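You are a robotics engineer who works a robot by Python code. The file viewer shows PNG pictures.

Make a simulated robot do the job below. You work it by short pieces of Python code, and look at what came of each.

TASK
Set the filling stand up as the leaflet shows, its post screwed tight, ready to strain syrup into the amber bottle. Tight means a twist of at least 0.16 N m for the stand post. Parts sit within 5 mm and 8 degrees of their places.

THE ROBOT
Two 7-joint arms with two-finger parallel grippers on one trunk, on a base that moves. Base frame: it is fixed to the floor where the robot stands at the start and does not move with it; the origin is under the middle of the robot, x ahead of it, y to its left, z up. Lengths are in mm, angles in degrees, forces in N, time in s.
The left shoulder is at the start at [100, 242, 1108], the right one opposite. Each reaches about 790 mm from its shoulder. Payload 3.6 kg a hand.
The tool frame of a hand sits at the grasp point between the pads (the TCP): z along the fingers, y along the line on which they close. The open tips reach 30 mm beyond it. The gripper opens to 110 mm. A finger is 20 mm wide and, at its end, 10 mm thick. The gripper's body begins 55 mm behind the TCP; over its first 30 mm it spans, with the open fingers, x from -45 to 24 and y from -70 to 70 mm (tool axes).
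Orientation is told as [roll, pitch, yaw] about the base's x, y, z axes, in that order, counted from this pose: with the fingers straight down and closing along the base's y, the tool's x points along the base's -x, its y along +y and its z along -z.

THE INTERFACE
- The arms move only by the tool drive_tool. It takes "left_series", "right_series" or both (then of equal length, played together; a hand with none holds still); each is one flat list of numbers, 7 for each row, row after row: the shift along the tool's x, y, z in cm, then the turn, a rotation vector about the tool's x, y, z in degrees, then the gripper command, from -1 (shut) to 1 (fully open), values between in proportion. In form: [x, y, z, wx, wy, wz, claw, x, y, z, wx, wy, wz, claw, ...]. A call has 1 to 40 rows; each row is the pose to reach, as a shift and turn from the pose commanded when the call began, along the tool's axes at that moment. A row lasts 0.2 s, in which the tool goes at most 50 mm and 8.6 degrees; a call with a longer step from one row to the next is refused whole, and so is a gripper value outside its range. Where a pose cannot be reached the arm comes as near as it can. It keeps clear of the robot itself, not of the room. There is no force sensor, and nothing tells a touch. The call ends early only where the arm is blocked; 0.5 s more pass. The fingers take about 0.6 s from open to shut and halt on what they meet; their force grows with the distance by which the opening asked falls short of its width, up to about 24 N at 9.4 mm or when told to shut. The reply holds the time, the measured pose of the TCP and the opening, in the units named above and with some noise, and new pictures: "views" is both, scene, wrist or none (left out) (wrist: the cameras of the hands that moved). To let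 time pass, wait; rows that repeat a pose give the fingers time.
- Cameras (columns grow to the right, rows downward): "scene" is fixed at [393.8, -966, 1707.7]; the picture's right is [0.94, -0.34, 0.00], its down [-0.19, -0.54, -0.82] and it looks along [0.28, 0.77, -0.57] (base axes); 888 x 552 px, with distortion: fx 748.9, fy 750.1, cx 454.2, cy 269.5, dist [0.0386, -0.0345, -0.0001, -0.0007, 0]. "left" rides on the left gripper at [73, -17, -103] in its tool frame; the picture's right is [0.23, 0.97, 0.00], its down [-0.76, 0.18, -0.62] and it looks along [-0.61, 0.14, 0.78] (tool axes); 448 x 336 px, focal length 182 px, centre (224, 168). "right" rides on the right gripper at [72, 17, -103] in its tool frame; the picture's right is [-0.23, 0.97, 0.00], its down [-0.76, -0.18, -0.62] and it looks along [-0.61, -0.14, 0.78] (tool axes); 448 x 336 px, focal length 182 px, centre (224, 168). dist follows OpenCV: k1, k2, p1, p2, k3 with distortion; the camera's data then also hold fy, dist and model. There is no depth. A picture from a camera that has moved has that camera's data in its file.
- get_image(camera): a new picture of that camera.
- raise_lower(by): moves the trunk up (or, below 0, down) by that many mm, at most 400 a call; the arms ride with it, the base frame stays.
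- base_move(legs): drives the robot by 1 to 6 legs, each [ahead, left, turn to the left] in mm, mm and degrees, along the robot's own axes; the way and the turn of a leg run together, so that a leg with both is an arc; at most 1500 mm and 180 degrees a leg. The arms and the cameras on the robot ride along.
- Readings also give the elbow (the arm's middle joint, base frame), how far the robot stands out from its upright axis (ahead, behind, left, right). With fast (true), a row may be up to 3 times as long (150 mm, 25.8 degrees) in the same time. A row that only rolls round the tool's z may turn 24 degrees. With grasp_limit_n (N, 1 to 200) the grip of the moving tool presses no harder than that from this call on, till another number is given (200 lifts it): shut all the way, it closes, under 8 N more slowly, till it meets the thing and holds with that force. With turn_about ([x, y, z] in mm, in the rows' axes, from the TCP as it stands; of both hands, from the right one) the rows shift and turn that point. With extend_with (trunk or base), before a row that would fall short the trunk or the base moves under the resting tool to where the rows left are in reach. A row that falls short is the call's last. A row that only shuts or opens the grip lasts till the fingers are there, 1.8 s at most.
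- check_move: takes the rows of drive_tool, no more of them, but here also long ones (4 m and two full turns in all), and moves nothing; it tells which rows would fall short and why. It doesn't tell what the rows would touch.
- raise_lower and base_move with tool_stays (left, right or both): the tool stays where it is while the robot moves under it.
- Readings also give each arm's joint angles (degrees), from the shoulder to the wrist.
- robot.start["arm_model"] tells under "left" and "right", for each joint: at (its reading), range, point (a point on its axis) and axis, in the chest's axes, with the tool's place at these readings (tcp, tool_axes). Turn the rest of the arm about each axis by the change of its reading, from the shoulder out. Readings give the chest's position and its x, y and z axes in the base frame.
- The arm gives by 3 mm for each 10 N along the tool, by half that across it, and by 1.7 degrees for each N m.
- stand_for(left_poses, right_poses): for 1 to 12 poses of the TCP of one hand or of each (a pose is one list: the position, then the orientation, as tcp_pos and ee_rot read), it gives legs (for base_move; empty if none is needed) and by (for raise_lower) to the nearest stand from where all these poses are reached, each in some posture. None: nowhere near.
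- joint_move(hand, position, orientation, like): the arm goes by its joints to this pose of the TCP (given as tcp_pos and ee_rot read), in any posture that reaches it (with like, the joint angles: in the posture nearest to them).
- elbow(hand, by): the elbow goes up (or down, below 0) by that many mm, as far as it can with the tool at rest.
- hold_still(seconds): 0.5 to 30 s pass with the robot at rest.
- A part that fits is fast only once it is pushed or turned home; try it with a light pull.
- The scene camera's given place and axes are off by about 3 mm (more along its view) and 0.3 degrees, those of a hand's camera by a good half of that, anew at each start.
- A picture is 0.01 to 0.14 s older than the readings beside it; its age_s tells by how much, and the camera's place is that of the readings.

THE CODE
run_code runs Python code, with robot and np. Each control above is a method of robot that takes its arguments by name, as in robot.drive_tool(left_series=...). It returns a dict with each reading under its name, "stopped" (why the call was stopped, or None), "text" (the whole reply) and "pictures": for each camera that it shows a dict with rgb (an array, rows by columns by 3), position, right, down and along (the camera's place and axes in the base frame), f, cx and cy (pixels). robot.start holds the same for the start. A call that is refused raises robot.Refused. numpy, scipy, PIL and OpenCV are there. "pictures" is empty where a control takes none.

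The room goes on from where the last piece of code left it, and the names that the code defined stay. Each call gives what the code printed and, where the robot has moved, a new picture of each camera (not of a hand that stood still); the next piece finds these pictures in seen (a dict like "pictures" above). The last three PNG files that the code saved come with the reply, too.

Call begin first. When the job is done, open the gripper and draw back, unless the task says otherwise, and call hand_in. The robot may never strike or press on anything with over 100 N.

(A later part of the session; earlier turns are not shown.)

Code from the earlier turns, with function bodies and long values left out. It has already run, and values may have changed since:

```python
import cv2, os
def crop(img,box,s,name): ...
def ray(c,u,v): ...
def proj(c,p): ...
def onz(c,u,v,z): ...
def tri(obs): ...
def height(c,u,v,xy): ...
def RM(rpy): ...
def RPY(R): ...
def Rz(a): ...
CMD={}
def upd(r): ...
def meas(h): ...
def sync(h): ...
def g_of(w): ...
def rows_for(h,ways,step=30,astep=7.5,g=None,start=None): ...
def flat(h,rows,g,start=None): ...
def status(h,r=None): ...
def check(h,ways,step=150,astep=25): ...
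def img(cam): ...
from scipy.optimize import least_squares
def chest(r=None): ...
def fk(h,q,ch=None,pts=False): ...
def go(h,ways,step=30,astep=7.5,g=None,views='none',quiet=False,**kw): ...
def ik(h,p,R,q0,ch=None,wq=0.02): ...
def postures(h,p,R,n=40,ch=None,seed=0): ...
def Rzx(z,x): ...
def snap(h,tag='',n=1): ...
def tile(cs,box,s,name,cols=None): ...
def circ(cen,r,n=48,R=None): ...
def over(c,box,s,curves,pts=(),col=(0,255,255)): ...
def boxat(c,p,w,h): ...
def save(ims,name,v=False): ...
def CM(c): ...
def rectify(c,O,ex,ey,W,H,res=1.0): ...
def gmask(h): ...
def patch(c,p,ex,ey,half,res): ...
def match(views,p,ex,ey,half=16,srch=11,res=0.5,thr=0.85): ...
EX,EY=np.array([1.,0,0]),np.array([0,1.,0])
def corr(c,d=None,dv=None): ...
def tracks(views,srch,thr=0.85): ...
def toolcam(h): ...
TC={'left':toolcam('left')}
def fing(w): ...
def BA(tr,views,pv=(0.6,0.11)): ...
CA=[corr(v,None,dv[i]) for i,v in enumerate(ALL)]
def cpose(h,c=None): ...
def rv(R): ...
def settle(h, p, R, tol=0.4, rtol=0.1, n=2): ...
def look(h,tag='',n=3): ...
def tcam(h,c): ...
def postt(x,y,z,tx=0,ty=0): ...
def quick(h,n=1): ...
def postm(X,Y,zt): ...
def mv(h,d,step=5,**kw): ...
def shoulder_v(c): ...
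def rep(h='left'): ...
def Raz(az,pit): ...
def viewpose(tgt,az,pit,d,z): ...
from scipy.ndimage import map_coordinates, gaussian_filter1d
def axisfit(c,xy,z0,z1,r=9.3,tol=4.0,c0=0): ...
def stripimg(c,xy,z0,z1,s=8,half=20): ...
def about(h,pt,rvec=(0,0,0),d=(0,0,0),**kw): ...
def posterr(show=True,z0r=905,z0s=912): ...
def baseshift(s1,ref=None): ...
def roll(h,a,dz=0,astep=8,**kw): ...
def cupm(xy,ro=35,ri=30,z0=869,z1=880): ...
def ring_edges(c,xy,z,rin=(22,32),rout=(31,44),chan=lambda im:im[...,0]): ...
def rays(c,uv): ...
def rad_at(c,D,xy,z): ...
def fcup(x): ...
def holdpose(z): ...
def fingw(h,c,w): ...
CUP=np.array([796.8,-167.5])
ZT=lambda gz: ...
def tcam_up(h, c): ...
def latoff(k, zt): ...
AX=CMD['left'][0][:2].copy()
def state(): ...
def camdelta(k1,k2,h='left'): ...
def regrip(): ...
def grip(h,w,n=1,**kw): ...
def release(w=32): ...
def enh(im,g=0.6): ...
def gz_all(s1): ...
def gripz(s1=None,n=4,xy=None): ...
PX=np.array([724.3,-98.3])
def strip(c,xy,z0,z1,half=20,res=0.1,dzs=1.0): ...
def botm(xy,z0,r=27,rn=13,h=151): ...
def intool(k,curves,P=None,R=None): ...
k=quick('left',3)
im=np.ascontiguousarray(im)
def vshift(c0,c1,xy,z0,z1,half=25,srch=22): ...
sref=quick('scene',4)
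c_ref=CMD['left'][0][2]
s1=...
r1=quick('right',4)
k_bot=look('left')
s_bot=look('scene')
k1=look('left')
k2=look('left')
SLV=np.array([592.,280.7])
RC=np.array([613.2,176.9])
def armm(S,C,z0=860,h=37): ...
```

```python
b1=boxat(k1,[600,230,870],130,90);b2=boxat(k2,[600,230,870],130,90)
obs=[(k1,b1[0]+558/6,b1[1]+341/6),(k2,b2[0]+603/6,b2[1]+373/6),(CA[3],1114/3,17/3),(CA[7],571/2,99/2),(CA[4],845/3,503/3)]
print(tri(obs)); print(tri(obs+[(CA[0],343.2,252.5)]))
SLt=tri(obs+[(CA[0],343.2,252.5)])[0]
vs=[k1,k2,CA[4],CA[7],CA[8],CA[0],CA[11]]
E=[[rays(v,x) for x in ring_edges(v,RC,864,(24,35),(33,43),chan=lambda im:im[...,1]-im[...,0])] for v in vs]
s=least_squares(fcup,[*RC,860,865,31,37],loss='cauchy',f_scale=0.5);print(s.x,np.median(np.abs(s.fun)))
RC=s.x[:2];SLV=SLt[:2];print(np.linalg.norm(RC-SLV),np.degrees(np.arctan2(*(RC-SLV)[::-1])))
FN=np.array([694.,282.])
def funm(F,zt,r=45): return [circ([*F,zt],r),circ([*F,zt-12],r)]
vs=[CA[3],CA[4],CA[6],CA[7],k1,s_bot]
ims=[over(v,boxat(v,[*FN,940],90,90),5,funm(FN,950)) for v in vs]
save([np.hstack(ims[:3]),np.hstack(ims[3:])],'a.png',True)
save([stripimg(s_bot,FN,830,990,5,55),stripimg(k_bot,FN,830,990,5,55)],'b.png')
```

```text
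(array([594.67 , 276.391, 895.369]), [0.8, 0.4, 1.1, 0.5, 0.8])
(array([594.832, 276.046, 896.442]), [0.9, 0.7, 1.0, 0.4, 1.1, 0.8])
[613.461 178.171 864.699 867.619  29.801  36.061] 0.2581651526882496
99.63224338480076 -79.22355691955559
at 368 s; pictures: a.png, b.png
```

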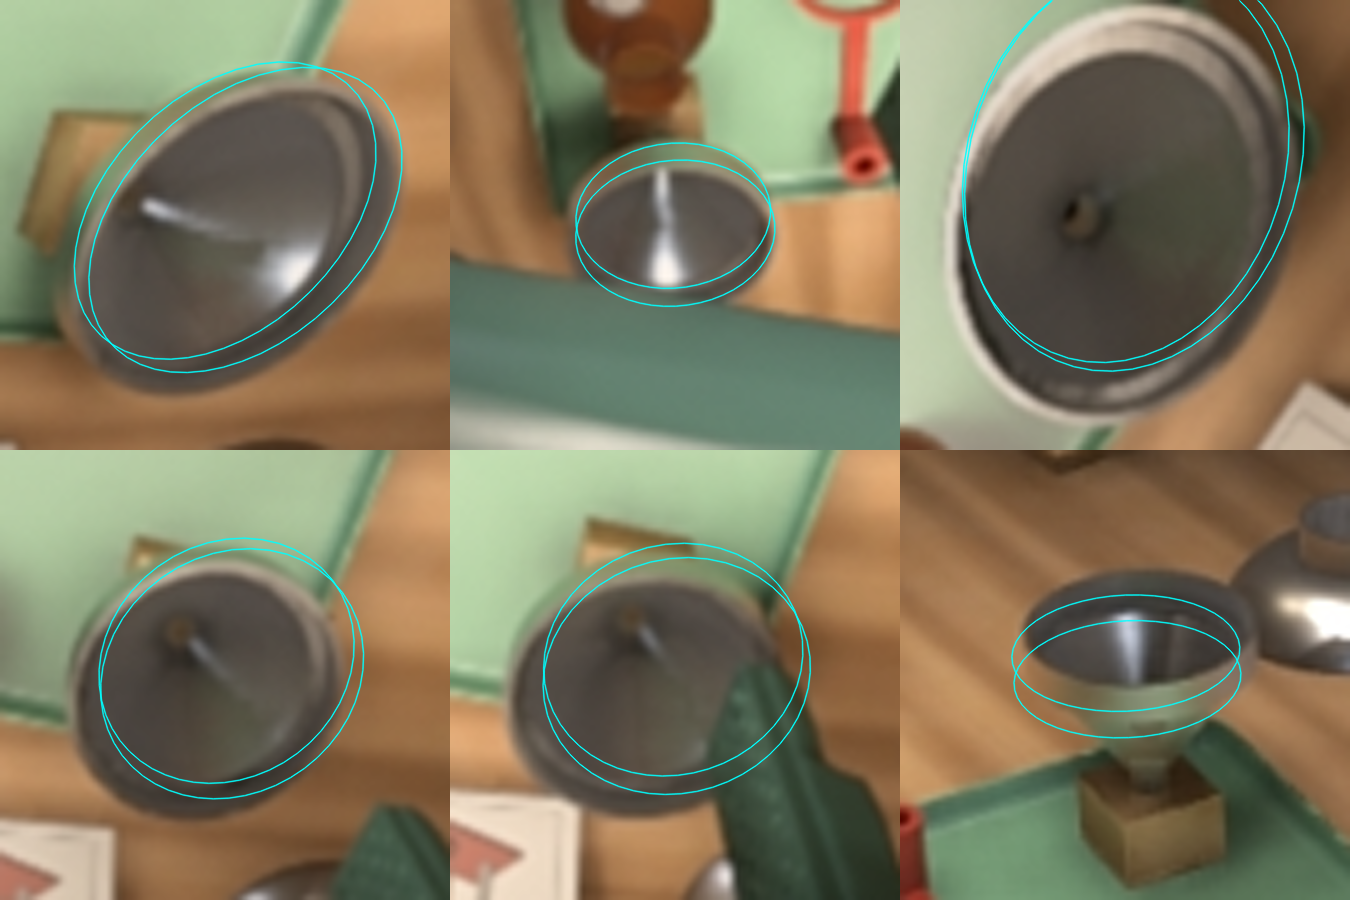

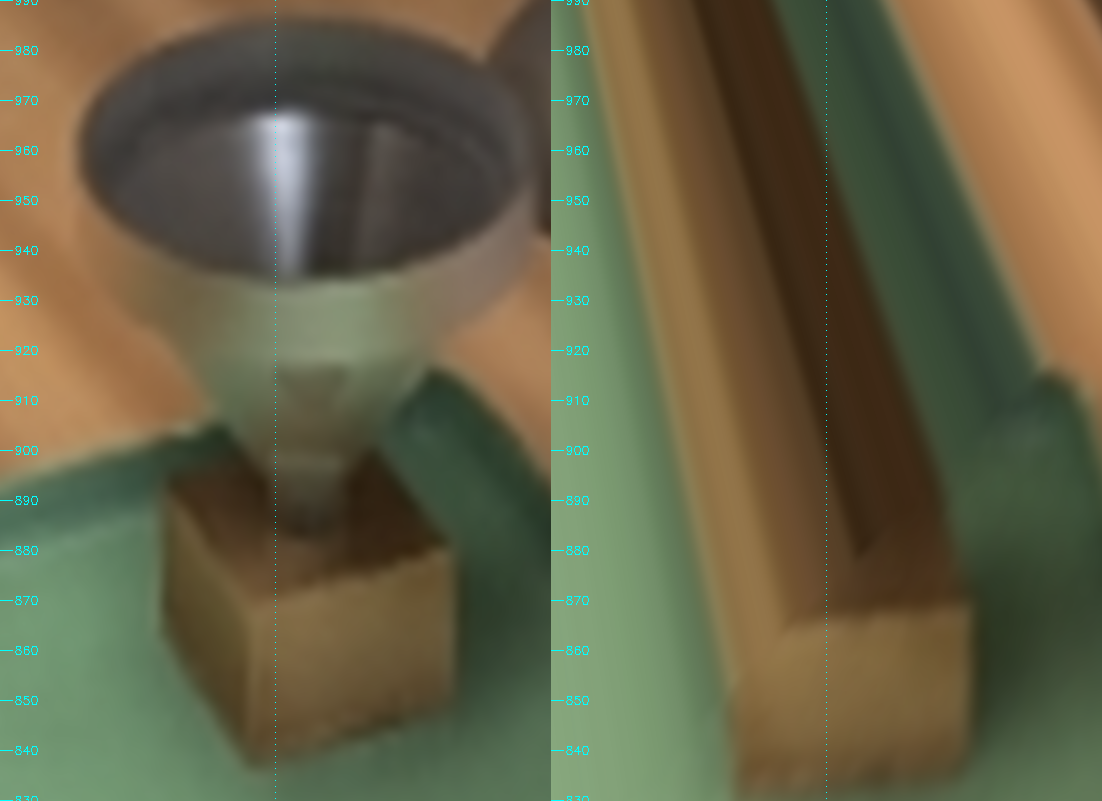

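```python
Ra=RM([0,0,10.8])
def armm(S,C,z0=860,h=36): return [circ([*S,z0+h],11),circ([*S,z0+h],6),circ([*S,z0],11),circ([*C,z0+7],36),circ([*C,z0+7],30)]
go('left',[([*SLV,1000],Ra),([*(SLV+[0,1]),945],Ra)],step=12,g=g_of(44))
k=look('left');zg=(k['P'][2]+meas('left')[0][2])/2
AT=intool(k,armm(SLV,RC),np.array([*SLV,zg]),Ra)
save([over(tcam('left',k),(80,50,290,190),6,AT+fing(44))],'a.png');print(k['P'])
```

```text
left pos [593.9, 278.2, 942.4] rot [-0.1, 0.2, 10.6] w 44.3 J [121.2, 97.7, -126.2, 123.9, 110.2, -97.7, 68.0] elb [331.0, 386.7, 1182.3] stop None t 370.2
   err [-0.932  1.154 -2.6  ] [-0.135  0.178 -0.2  ] ["left joints allow a turn about the tool's z of: [240.0, -100.0]"]
[593.337 278.506 942.117]
at 371 s; pictures: scene, left, a.png
```

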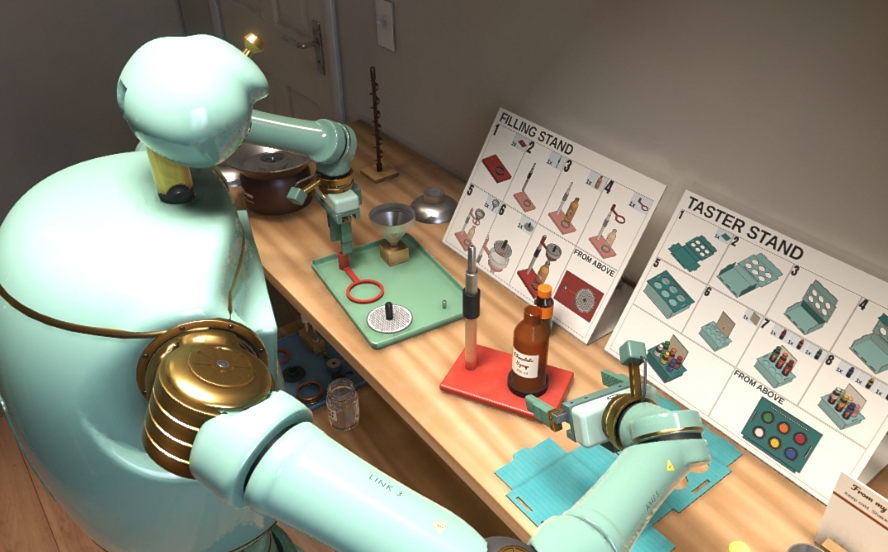

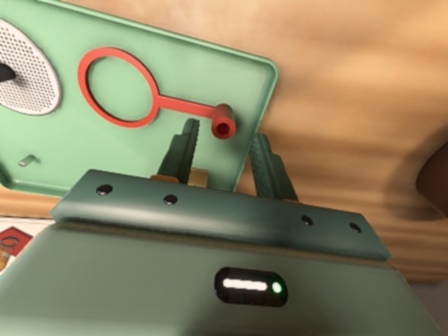

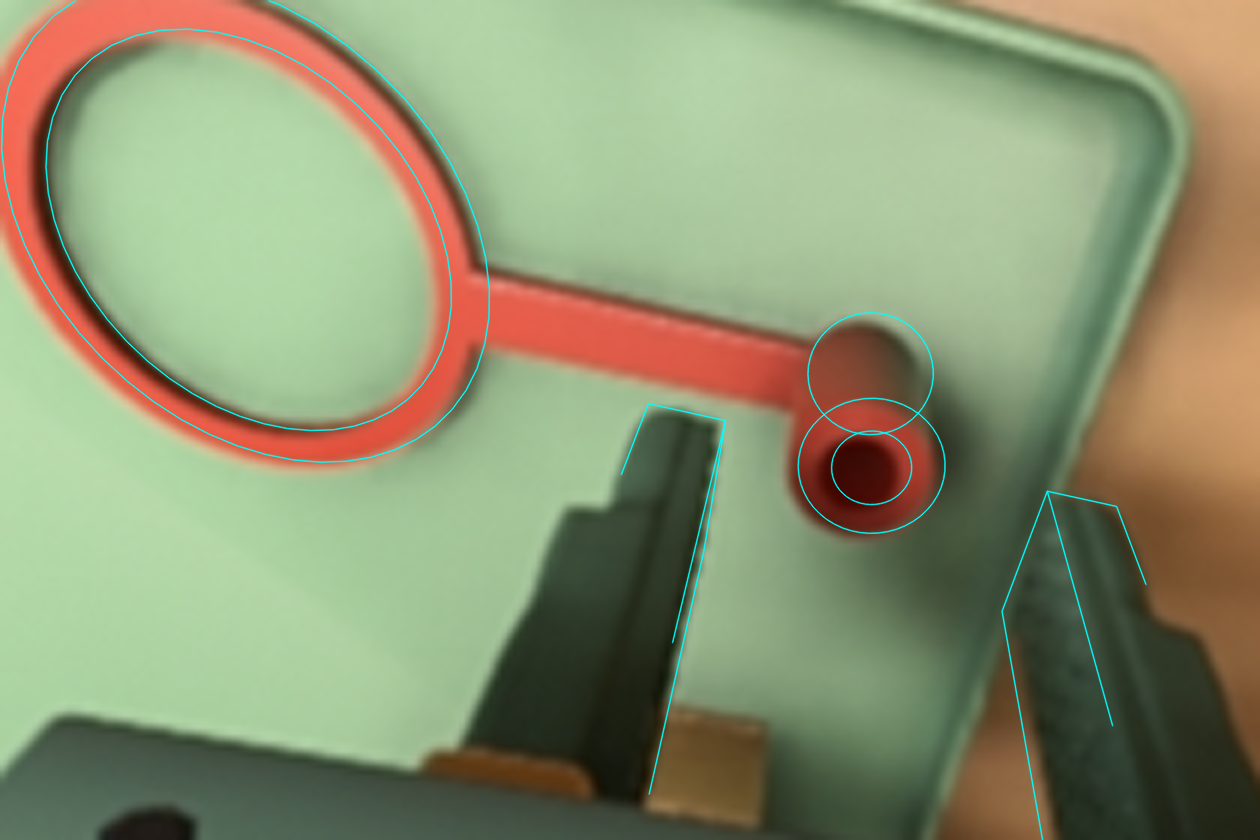

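```python
grip('left',34,2)
d=Ra@np.array([-0.7,-1.5,0]);mv('left',d+[0,0,-20],5,quiet=True);mv('left',[0,0,-19.5],4)
k=look('left');zg=(k['P'][2]+meas('left')[0][2])/2;print(zg)
AT=intool(k,armm(SLV,RC),np.array([*SLV,zg]),Ra)
i1=over(tcam('left',k),(50,50,290,190),5,AT)
print(grip('left',0,1,grasp_limit_n=6),grip('left',0,2,grasp_limit_n=200))
mv('left',[0,0,20],5)
k=look('left');i2=over(tcam('left',k),(50,50,290,190),5,AT)
save([i1,i2],'a.png',True)
```

```text
left pos [596.2, 273.1, 902.7] rot [-0.1, 0.3, 10.7] w 34.3 J [115.9, 93.7, -130.8, 121.1, 102.1, -85.4, 65.0] elb [346.8, 385.4, 1190.0] stop None t 374.2
   err [ 0.399 -2.604 -2.8  ] [-0.154  0.276 -0.1  ] ["left joints allow a turn about the tool's z of: [230.0, -100.0]"]
903.4254150225521
21.9 21.0
left pos [597.0, 274.9, 924.2] rot [-0.1, 0.1, 10.9] w 21.0 J [115.9, 94.8, -127.2, 122.3, 105.1, -89.7, 66.6] elb [339.5, 385.3, 1194.2] stop None t 378.1
   err [ 1.199 -0.804 -1.3  ] [-0.117  0.079  0.1  ] ["left joints allow a turn about the tool's z of: [240.0, -100.0]"]
at 379 s; pictures: scene, left, a.png
```

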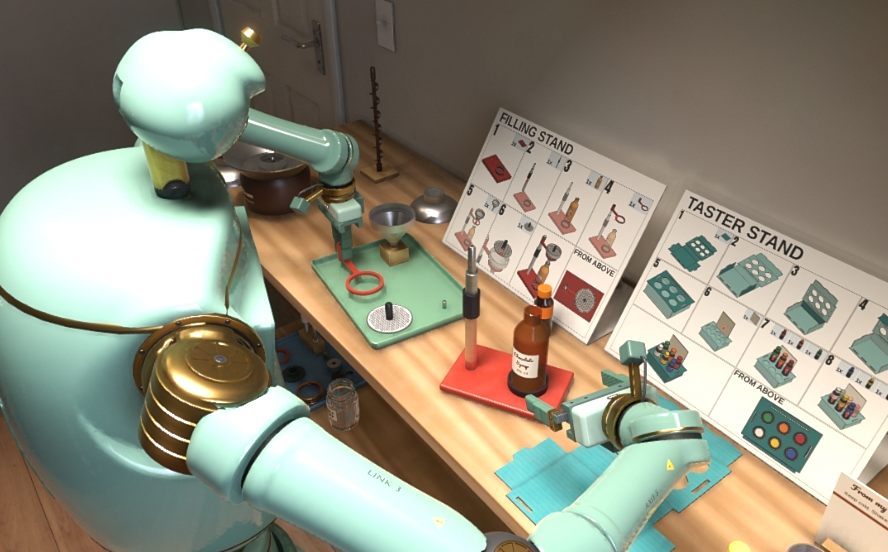

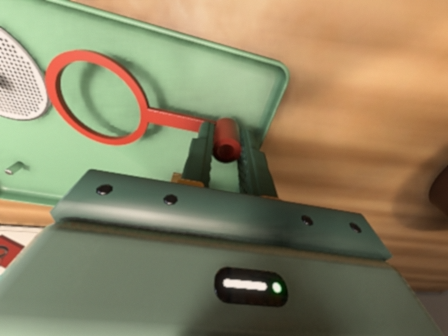

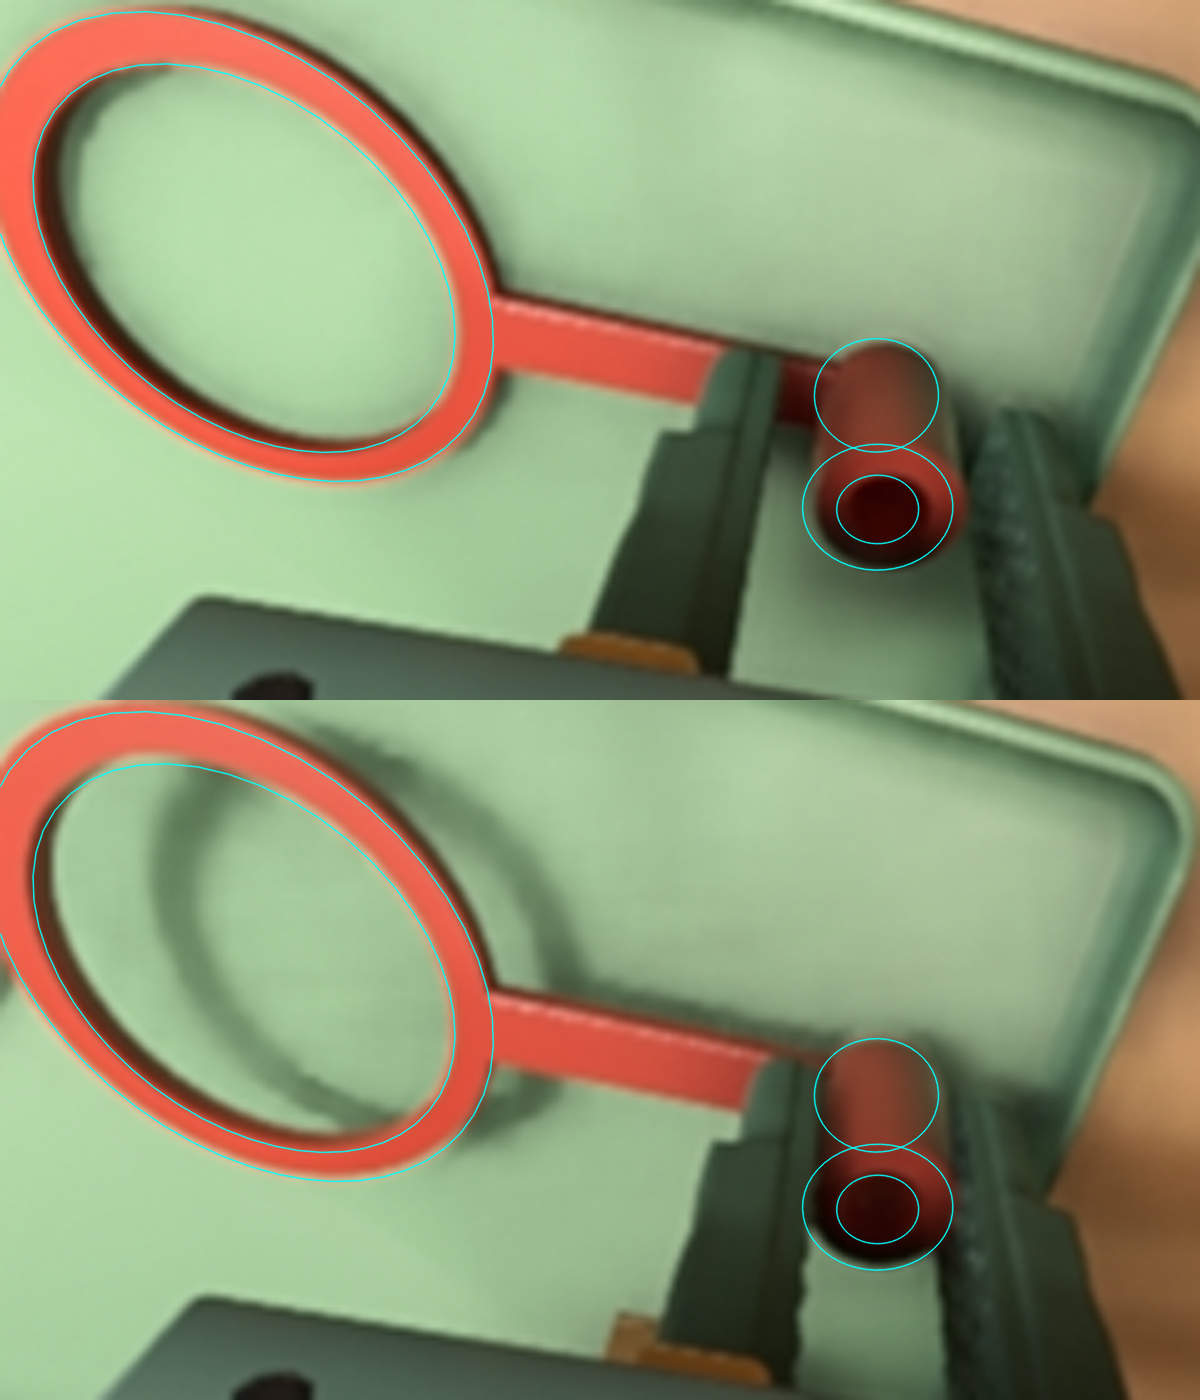

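```python
Rs=RM([0,0,45.5])
ways=[([596,275,1060],Ra),([630,200,1200],RM([0,0,20])),([700,0,1205],RM([0,0,40])),([*AX,1200],Rs)]
check('left',ways)
r=go('left',ways,step=22)
if not r['odd']: go('left',[([*AX,1172],Rs)],step=6)
k=look('left');s1=look('scene',n=4);print(k['P'])
AT=[circ([0.7,0.3,7.4],11),circ([0.7,0.3,7.4],6),circ([0.7,0.3,43.4],11),circ([1.5,-99.5,36.4],36),circ([1.5,-99.5,36.4],30)]
zg=(k['P'][2]+meas('left')[0][2])/2
save([over(tcam('left',k),(50,40,290,190),5,AT+postt(0,0,zg-1112.5))],'a.png')
save([stripimg(s1,PX,1050,1160,8,30)],'b.png')
```

```text
every row is in reach
left pos [725.2, -98.2, 1197.6] rot [0.1, -0.1, 45.4] w 21.2 J [139.3, 18.5, -113.0, 92.2, 160.4, -100.2, 138.9] elb [570.7, 145.9, 1405.0] stop None t 385.0
   err [ 0.7   -0.374 -2.4  ] [ 0.141  0.001 -0.1  ] ["left joints allow a turn about the tool's z of: [360.0, -40.0]"]
left pos [722.9, -98.5, 1171.9] rot [0.1, 0.0, 45.3] w 21.2 J [137.0, 19.2, -113.5, 95.3, 156.0, -96.3, 139.0] elb [582.1, 150.8, 1392.0] stop None t 386.5
   err [-1.6   -0.674 -0.1  ] [ 0.07   0.071 -0.2  ] ["left joints allow a turn about the tool's z of: [360.0, -40.0]"]
[ 722.924  -98.02  1172.059]
at 387 s; pictures: scene, left, a.png, b.png
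```

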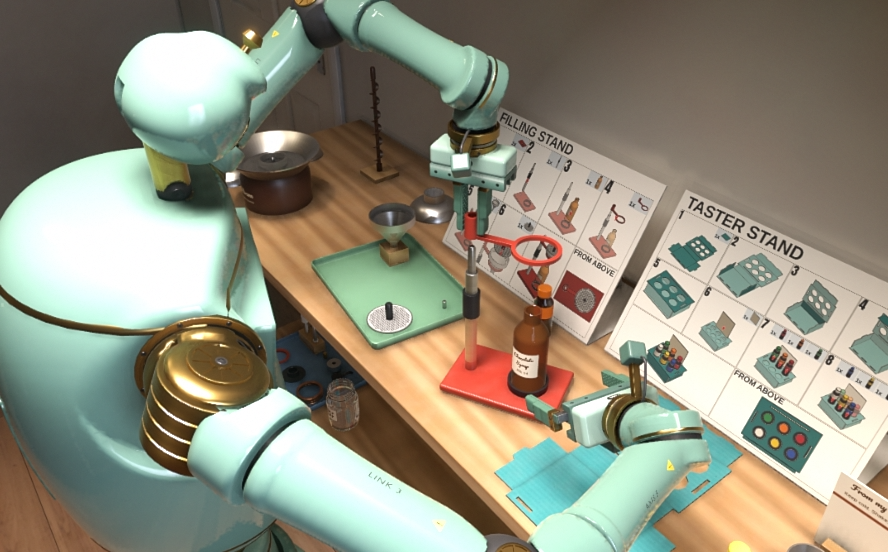

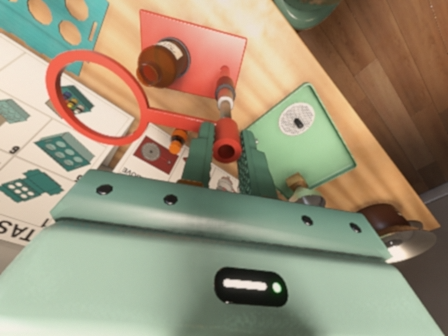

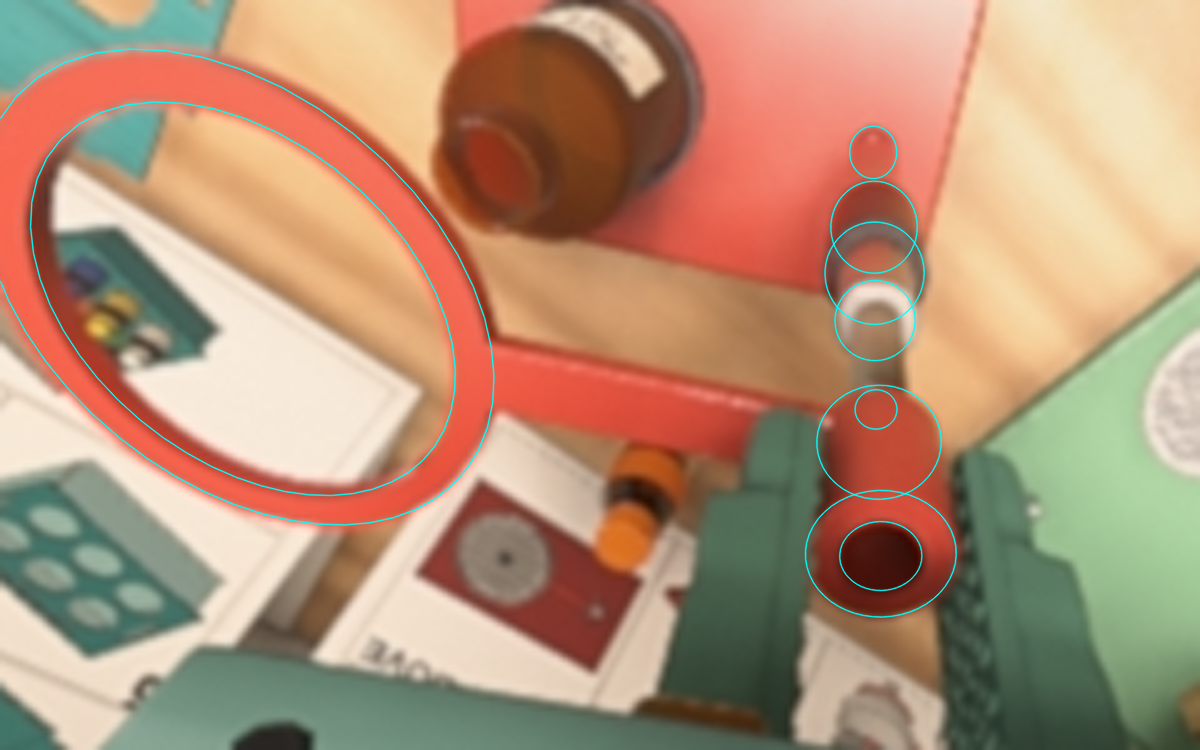

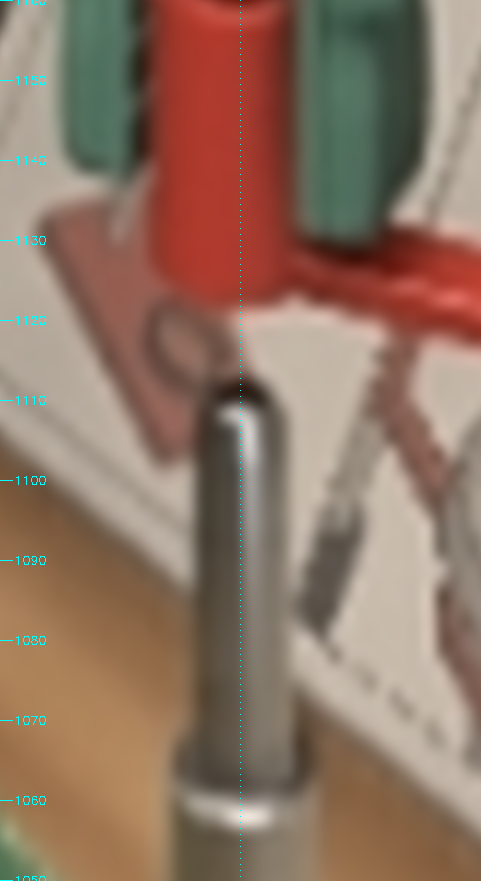

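```python
mv('left',Rs@np.array([-0.7,0,0])+[0.45,-0.25,-10],4,quiet=True)
def vshift(c0,c1,xy,z0,z1,half=25,srch=22,guess=0):
    A=strip(c0,xy,z0,z1,half,0.25,0.25)[0].astype(np.float32);B=strip(c1,xy,z0+guess-8,z1+guess+8,half+4,0.25,0.25)[0].astype(np.float32)
    m=cv2.matchTemplate(B,A,cv2.TM_CCOEFF_NORMED);_,mx,_,(x,y)=cv2.minMaxLoc(m)
    return x*0.25-4,guess-(y*0.25-8),mx
sref=quick('scene',4);c_ref=CMD['left'][0][2];st=[stripimg(sref,PX,1040,1160,6,30)]
for i in range(7):
    mv('left',[0,0,-2.5],quiet=True);s1=quick('scene',3);gs=CMD['left'][0][2]-c_ref
    lx,dz_,mx=vshift(sref,s1,PX,1130,1170,20,guess=gs)
    lag=dz_-gs;print('cmd %.1f drop %.2f lag %.2f lat %.2f'%(CMD['left'][0][2],-dz_,lag,lx),round(mx,2),meas('left')[0]-CMD['left'][0])
    if lag>2.0: break
st.append(stripimg(s1,PX,1040,1160,6,30));save(st,'a.png')
```

```text
cmd 1159.5 drop 3.00 lag -0.50 lat 0.00 0.96 [ 0.059 -0.923 -0.5  ]
cmd 1157.0 drop 5.00 lag 0.00 lat 0.25 0.95 [ 0.059 -2.123 -0.8  ]
cmd 1154.5 drop 8.00 lag -0.50 lat -1.00 0.92 [-1.241 -1.023 -0.6  ]
cmd 1152.0 drop 9.75 lag 0.25 lat -0.25 0.92 [ 1.159 -0.723 -0.1  ]
cmd 1149.5 drop 12.00 lag 0.50 lat -1.00 0.9 [ 0.259  0.577 -0.4  ]
cmd 1147.0 drop 14.00 lag 1.00 lat -1.50 0.91 [-1.141 -1.023  0.3  ]
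cmd 1144.5 drop 16.75 lag 0.75 lat -0.75 0.91 [ 1.659 -0.423 -0.6  ]
at 392 s; pictures: scene, left, a.png
```

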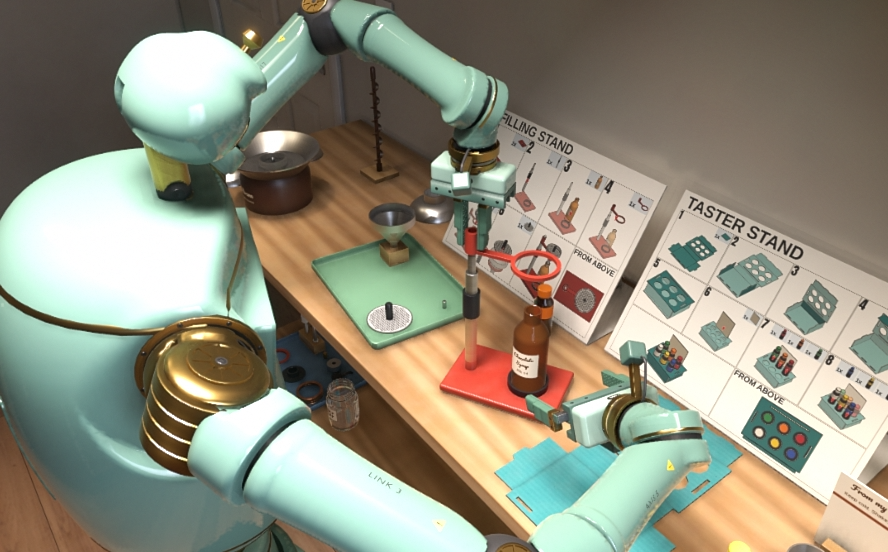

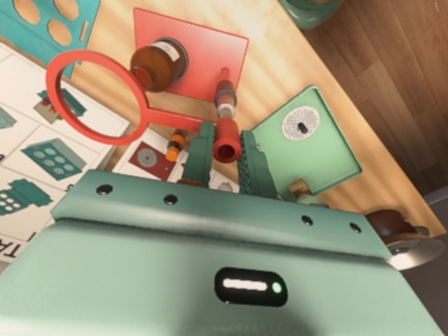

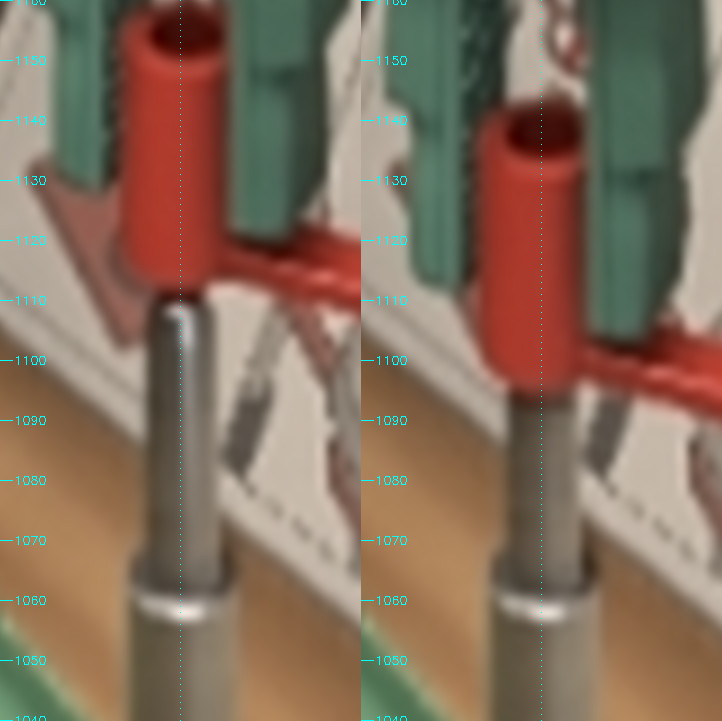

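```python
for i in range(8):
    mv('left',[0,0,-4],2,quiet=True);s1=quick('scene',3);gs=CMD['left'][0][2]-c_ref
    lx,dz_,mx=vshift(sref,s1,PX,1130,1170,20,guess=gs)
    lag=dz_-gs;print('cmd %.1f drop %.2f lag %.2f lat %.2f'%(CMD['left'][0][2],-dz_,lag,lx),round(mx,2),meas('left')[0]-CMD['left'][0])
    if lag>3.0: break
k=look('left');s1=look('scene',n=4);r1=look('right')
zr=k['P'][2]-36.4
def tops(z,xy=None): 
    xy=CUP if xy is None else xy
    return [circ([*xy,z],36),circ([*xy,z],30),circ([*xy,1023],13.3),circ([*xy,882],33.3)]
save([over(k,(30,30,270,170),5,tops(zr)+postm(*PX,1112.5))],'a.png')
save([stripimg(s1,CUP,850,1130,3,50),stripimg(s1,PX,1040,1145,8,30)[:841]],'b.png')
```

```text
cmd 1140.5 drop 21.50 lag 0.00 lat -1.50 0.9 [-0.941 -0.623 -1.4  ]
cmd 1136.5 drop 26.00 lag -0.50 lat -1.50 0.9 [-0.941  0.077 -1.1  ]
cmd 1132.5 drop 31.00 lag -1.50 lat -1.25 0.91 [-1.241 -0.523 -1.4  ]
cmd 1128.5 drop 33.75 lag -0.25 lat -1.25 0.9 [-1.041 -0.523  0.   ]
cmd 1124.5 drop 37.50 lag 0.00 lat -0.75 0.9 [-0.741 -0.823  0.5  ]
cmd 1120.5 drop 41.75 lag -0.25 lat -0.50 0.85 [-0.741 -0.523 -1.7  ]
cmd 1116.5 drop 46.25 lag -0.75 lat -0.50 0.77 [-0.141 -0.823 -1.6  ]
cmd 1112.5 drop 50.25 lag -0.75 lat -0.50 0.73 [-0.241 -0.123 -1.1  ]
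at 399 s; pictures: scene, left, a.png, b.png
```

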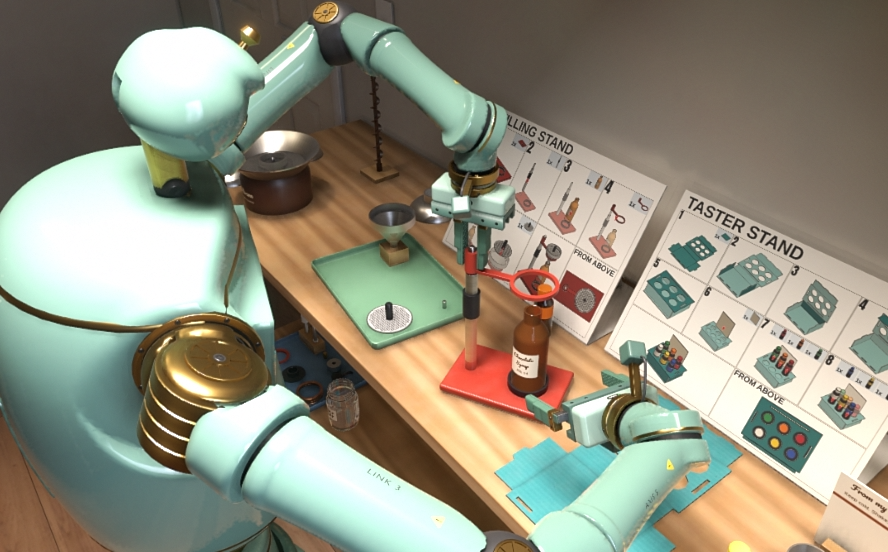

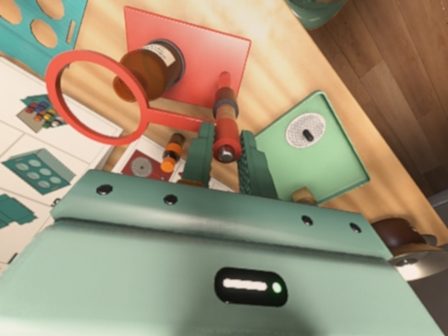

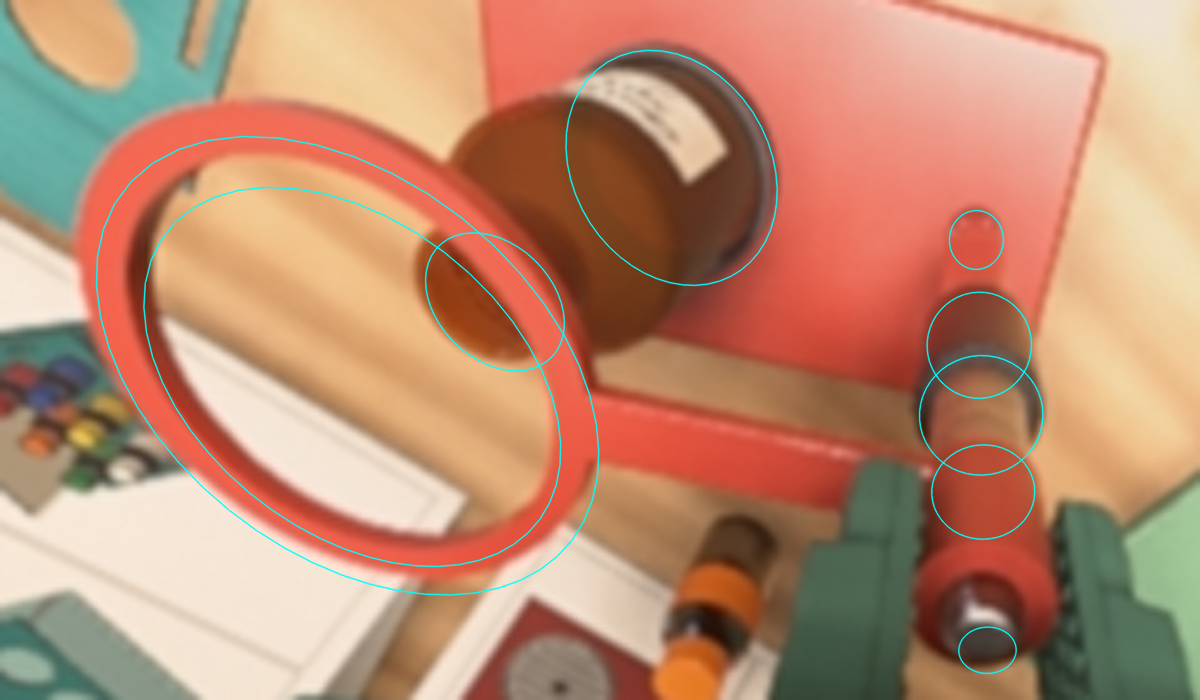

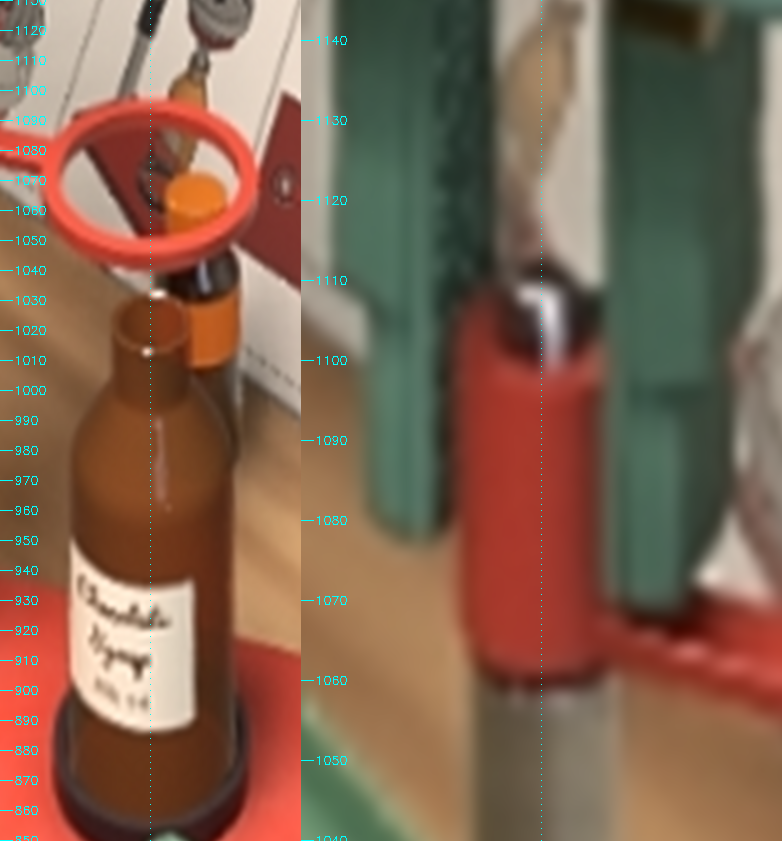

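```python
ang=np.radians(-43.7);e1=np.array([np.cos(ang),np.sin(ang),0]);e2=np.array([-np.sin(ang),np.cos(ang),0])
def planeview(c,z,O2,W=220,H=150,res=0.2):
    return rectify(c,np.array([*O2,z])-50*e1+H/2*e2,e1,-e2,W,H,res)
def linefit(c,z,a0,a1,off,tol=4):
    a_=np.arange(a0,a1,1.0);b_=np.arange(off-tol-2,off+tol+2,0.05)
    Pw=np.array([*PX,z])+a_[:,None,None]*e1+b_[None,:,None]*e2
    uv=proj(c,Pw.reshape(-1,3)).reshape(len(a_),len(b_),2)-0.5
    im=np.stack([map_coordinates(c['rgb'][...,j].astype(float),[uv[...,1],uv[...,0]],order=3) for j in range(3)],-1)
    g=np.abs(gaussian_filter1d(im[...,0]-im[...,1],8,axis=1,order=1));g[:,:40]=0;g[:,-40:]=0
    e_=b_[g.argmax(1)];s=least_squares(lambda x:x[0]+x[1]*a_-e_,[np.median(e_),0],loss='cauchy',f_scale=0.3)
    return round(s.x[0],2),round(float(np.degrees(s.x[1])),2),round(float(np.median(abs(s.fun))),2)
save([planeview(k,872,PX),planeview(k,zr,PX)],'a.png',True)
print('plate',linefit(k,872,-28,-12,57),linefit(k,872,15,60,57,6),linefit(k,872,-20,140,-58,6))
print('bar',linefit(k,zr,25,60,6),linefit(k,zr,28,60,-7))
def circfit(c,xy,z,r,tol=4,chan=lambda im:im[...,0]-im[...,1],sg=1,th=None):
    th=np.radians(np.arange(0,360,5) if th is None else th);rs=np.arange(r-tol-1,r+tol+1,0.05)
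    U=np.stack([np.cos(th),np.sin(th),0*th],1);Pw=np.array([*xy,z])+rs[None,:,None]*U[:,None,:]
    uv=proj(c,Pw.reshape(-1,3)).reshape(len(th),len(rs),2)-0.5
    g=map_coordinates(chan(c['rgb'].astype(float)),[uv[...,1],uv[...,0]],order=3,mode='nearest')
    d=gaussian_filter1d(g,8,axis=1,order=1);d=np.abs(d) if sg==0 else sg*d;d[:,:20]=-9;d[:,-20:]=-9
    pts=np.array(xy)+rs[d.argmax(1)][:,None]*U[:,:2]
    s=least_squares(lambda x:np.linalg.norm(pts-x[:2],axis=1)-x[2],[*xy,r],loss='cauchy',f_scale=0.4);return s.x,round(float(np.median(abs(s.fun))),2)
for c_ in (k,s1):
    print('ring',circfit(c_,CUP+[-2,-2],zr-3,37,sg=-1),circfit(c_,CUP+[-2,-2],zr-3,29,sg=1))
```

```text
plate (np.float64(55.94), -1.38, 1.16) (np.float64(57.11), 0.23, 0.24) (np.float64(-61.84), -0.14, 0.07)
bar (np.float64(4.23), -1.16, 0.09) (np.float64(-9.56), -0.57, 0.07)
ring (array([ 797.205, -171.188,   37.057]), 0.3) (array([ 794.85 , -170.624,   28.768]), 0.47)
ring (array([ 796.531, -166.431,   36.724]), 0.45) (array([ 796.621, -166.492,   29.454]), 0.28)
at 399 s; pictures: a.png
```

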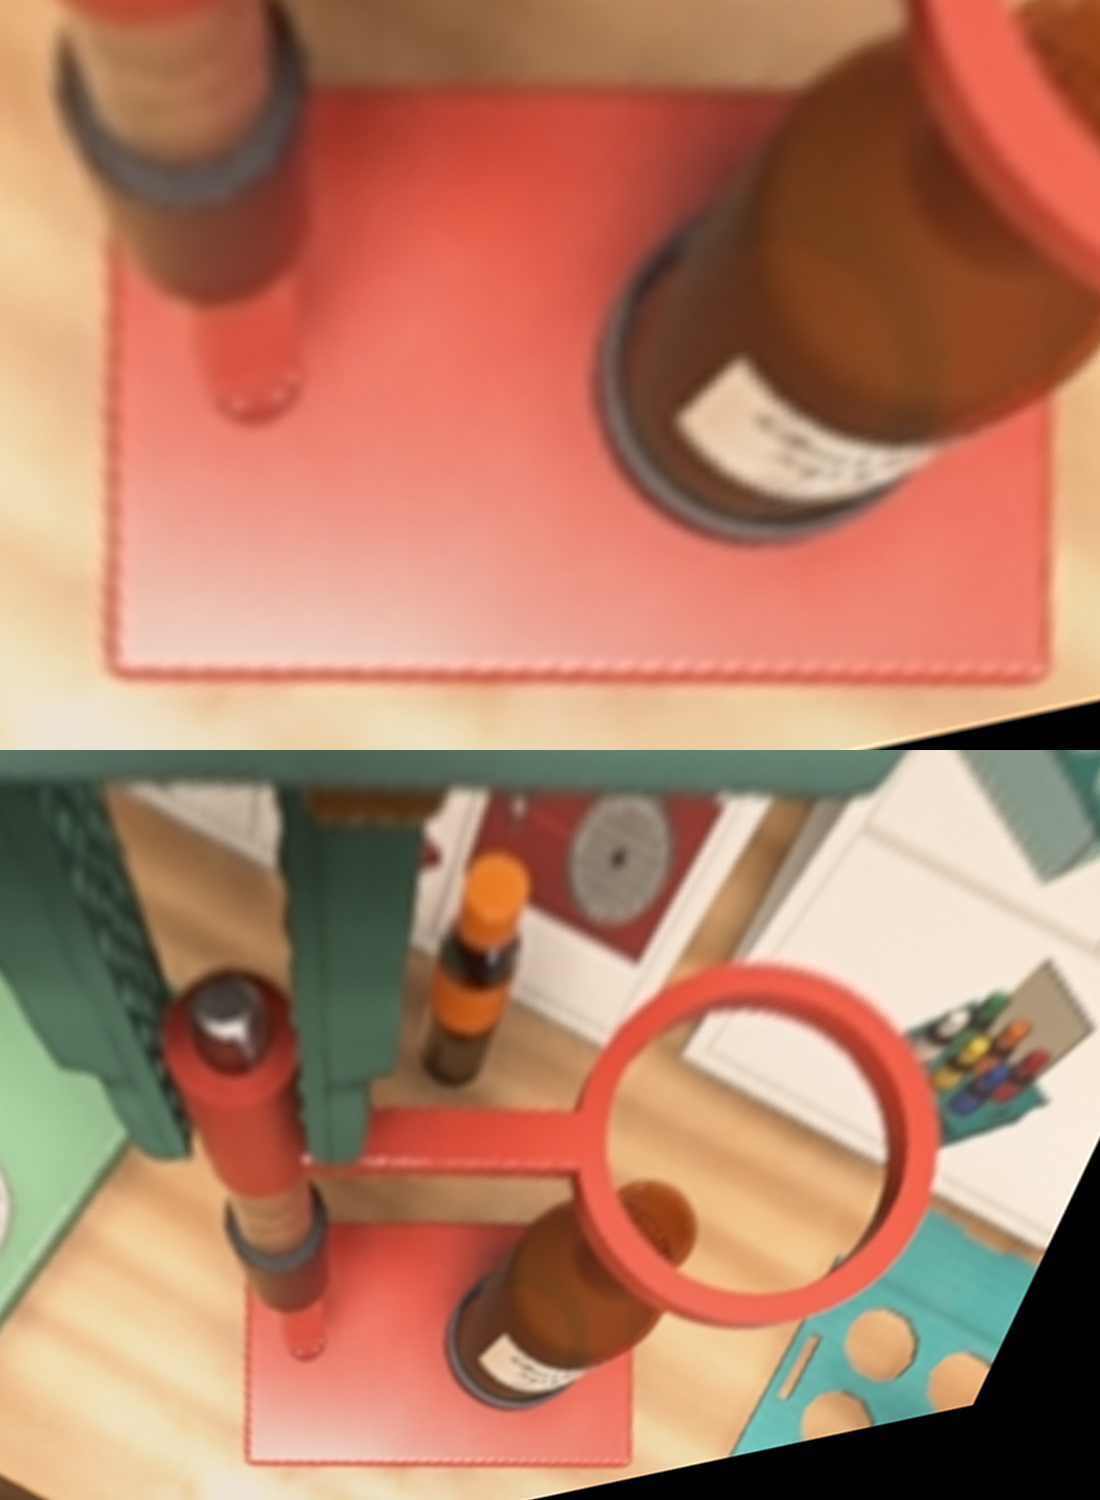

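```python
roll('left',-0.75)
sref=quick('scene',4);c_ref=CMD['left'][0][2]
for i in range(6):
    mv('left',[0,0,-2],quiet=True);s1=quick('scene',3);gs=CMD['left'][0][2]-c_ref
    lx,dz_,mx=vshift(sref,s1,PX,1075,1115,20,guess=gs/2)
    lag=dz_-gs;print('cmd %.1f drop %.2f lag %.2f lat %.2f'%(CMD['left'][0][2],-dz_,lag,lx),round(mx,2),meas('left')[0]-CMD['left'][0])
    if lag>2.8: break
k=quick('left',3);zr=1071
print('plate',linefit(k,872,-20,140,-59,6),'bar',linefit(k,zr,25,60,6),linefit(k,zr,28,60,-7))
save([stripimg(s1,PX,1040,1145,8,30)],'a.png')
```

```text
cmd 1110.5 drop 0.50 lag 1.50 lat 0.00 0.98 [-0.941 -0.923  0.   ]
cmd 1108.5 drop 0.50 lag 3.50 lat -0.25 0.93 [-0.641 -1.723 -1.3  ]
plate (np.float64(-61.17), -0.18, 0.09) bar (np.float64(4.85), -0.08, 0.11) (np.float64(-9.37), 1.1, 0.1)
at 401 s; pictures: scene, left, a.png
```

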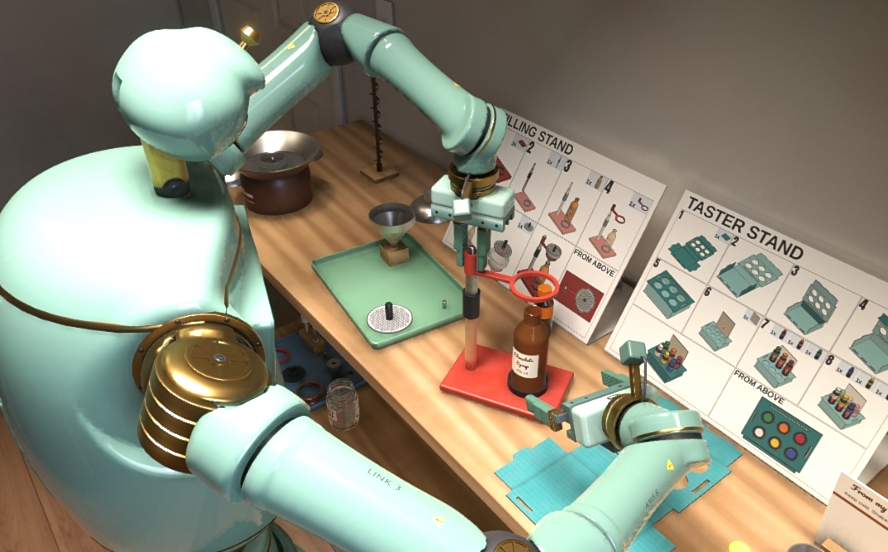

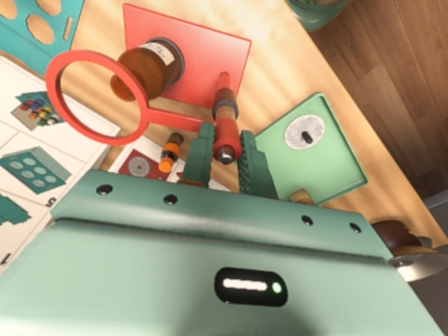

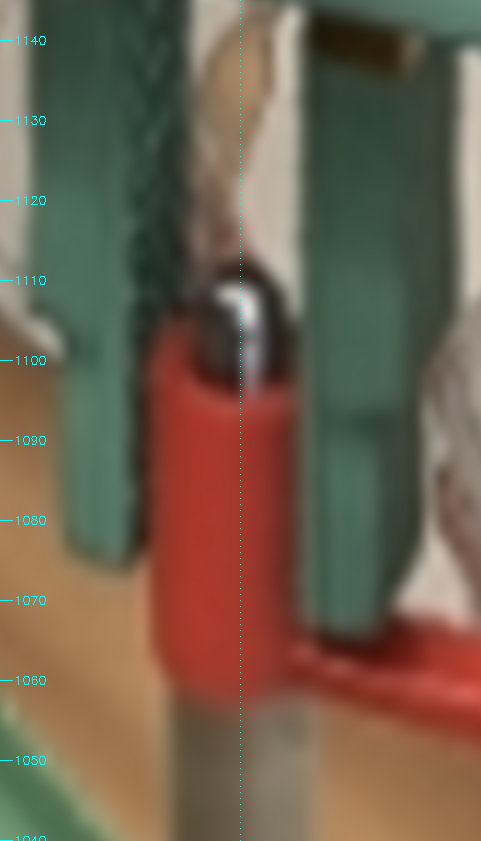

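```python
st=[]
for i in range(2):
    mv('left',[0,0,-2],quiet=True);s1=quick('scene',4);k=quick('left')
    print(CMD['left'][0][2],meas('left')[0]-CMD['left'][0],k['P']-CMD['left'][0]);st.append(stripimg(s1,PX,1040,1130,8,20))
save(st,'a.png')
```

```text
1106.5 [-1.441  0.277  0.5  ] [-0.347 -0.108  0.302]
1104.5 [-1.441  0.277  2.5  ] [-0.358 -0.01   2.271]
at 402 s; pictures: scene, a.png
```

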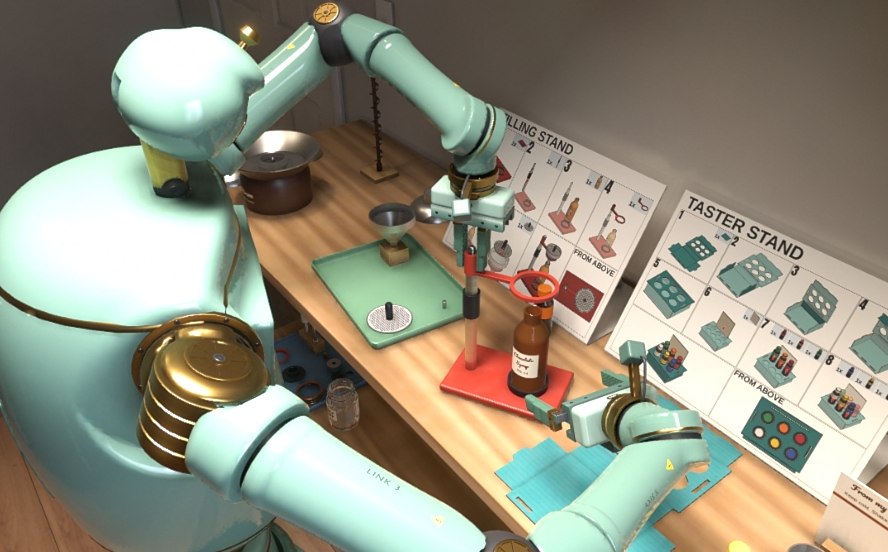

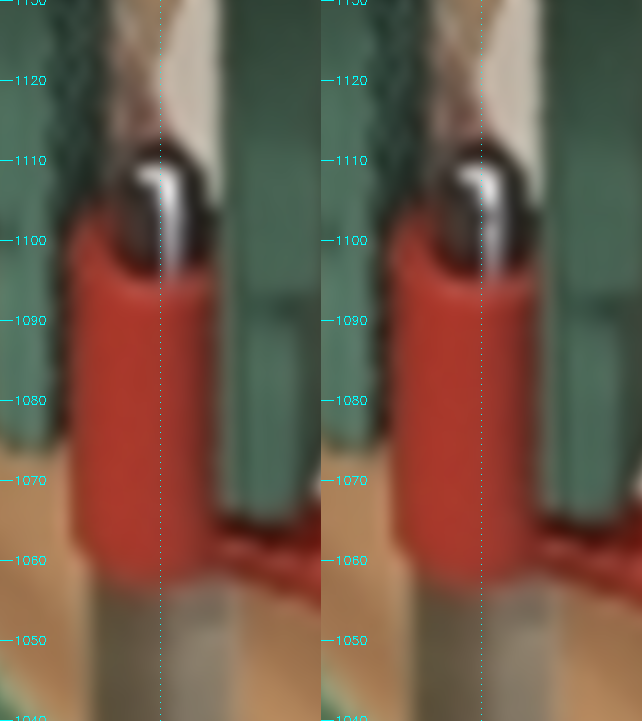

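```python
mv('left',[0,0,3],quiet=True)
grip('left',40,3)
mv('left',[0,0,80],10)
# camera straight above the bottle
Rv=RM([0,8,30]);pv=np.array([*CUP,1275])-Rv@TC['left']['position'];print(pv)
check('left',[(pv,Rv)])
```

```text
left pos [724.7, -98.4, 1186.7] rot [0.2, 0.0, 46.2] w 40.1 J [137.0, 19.2, -112.4, 93.8, 157.4, -98.8, 140.5] elb [576.8, 150.7, 1397.0] stop None t 405.1
   err [-0.741 -0.823 -0.8  ] [ 0.138  0.144 -0.05 ] ["left joints allow a turn about the tool's z of: [360.0, -40.0]"]
[ 837.995 -124.015 1162.173]
every row is in reach
at 405 s; pictures: scene, left
```

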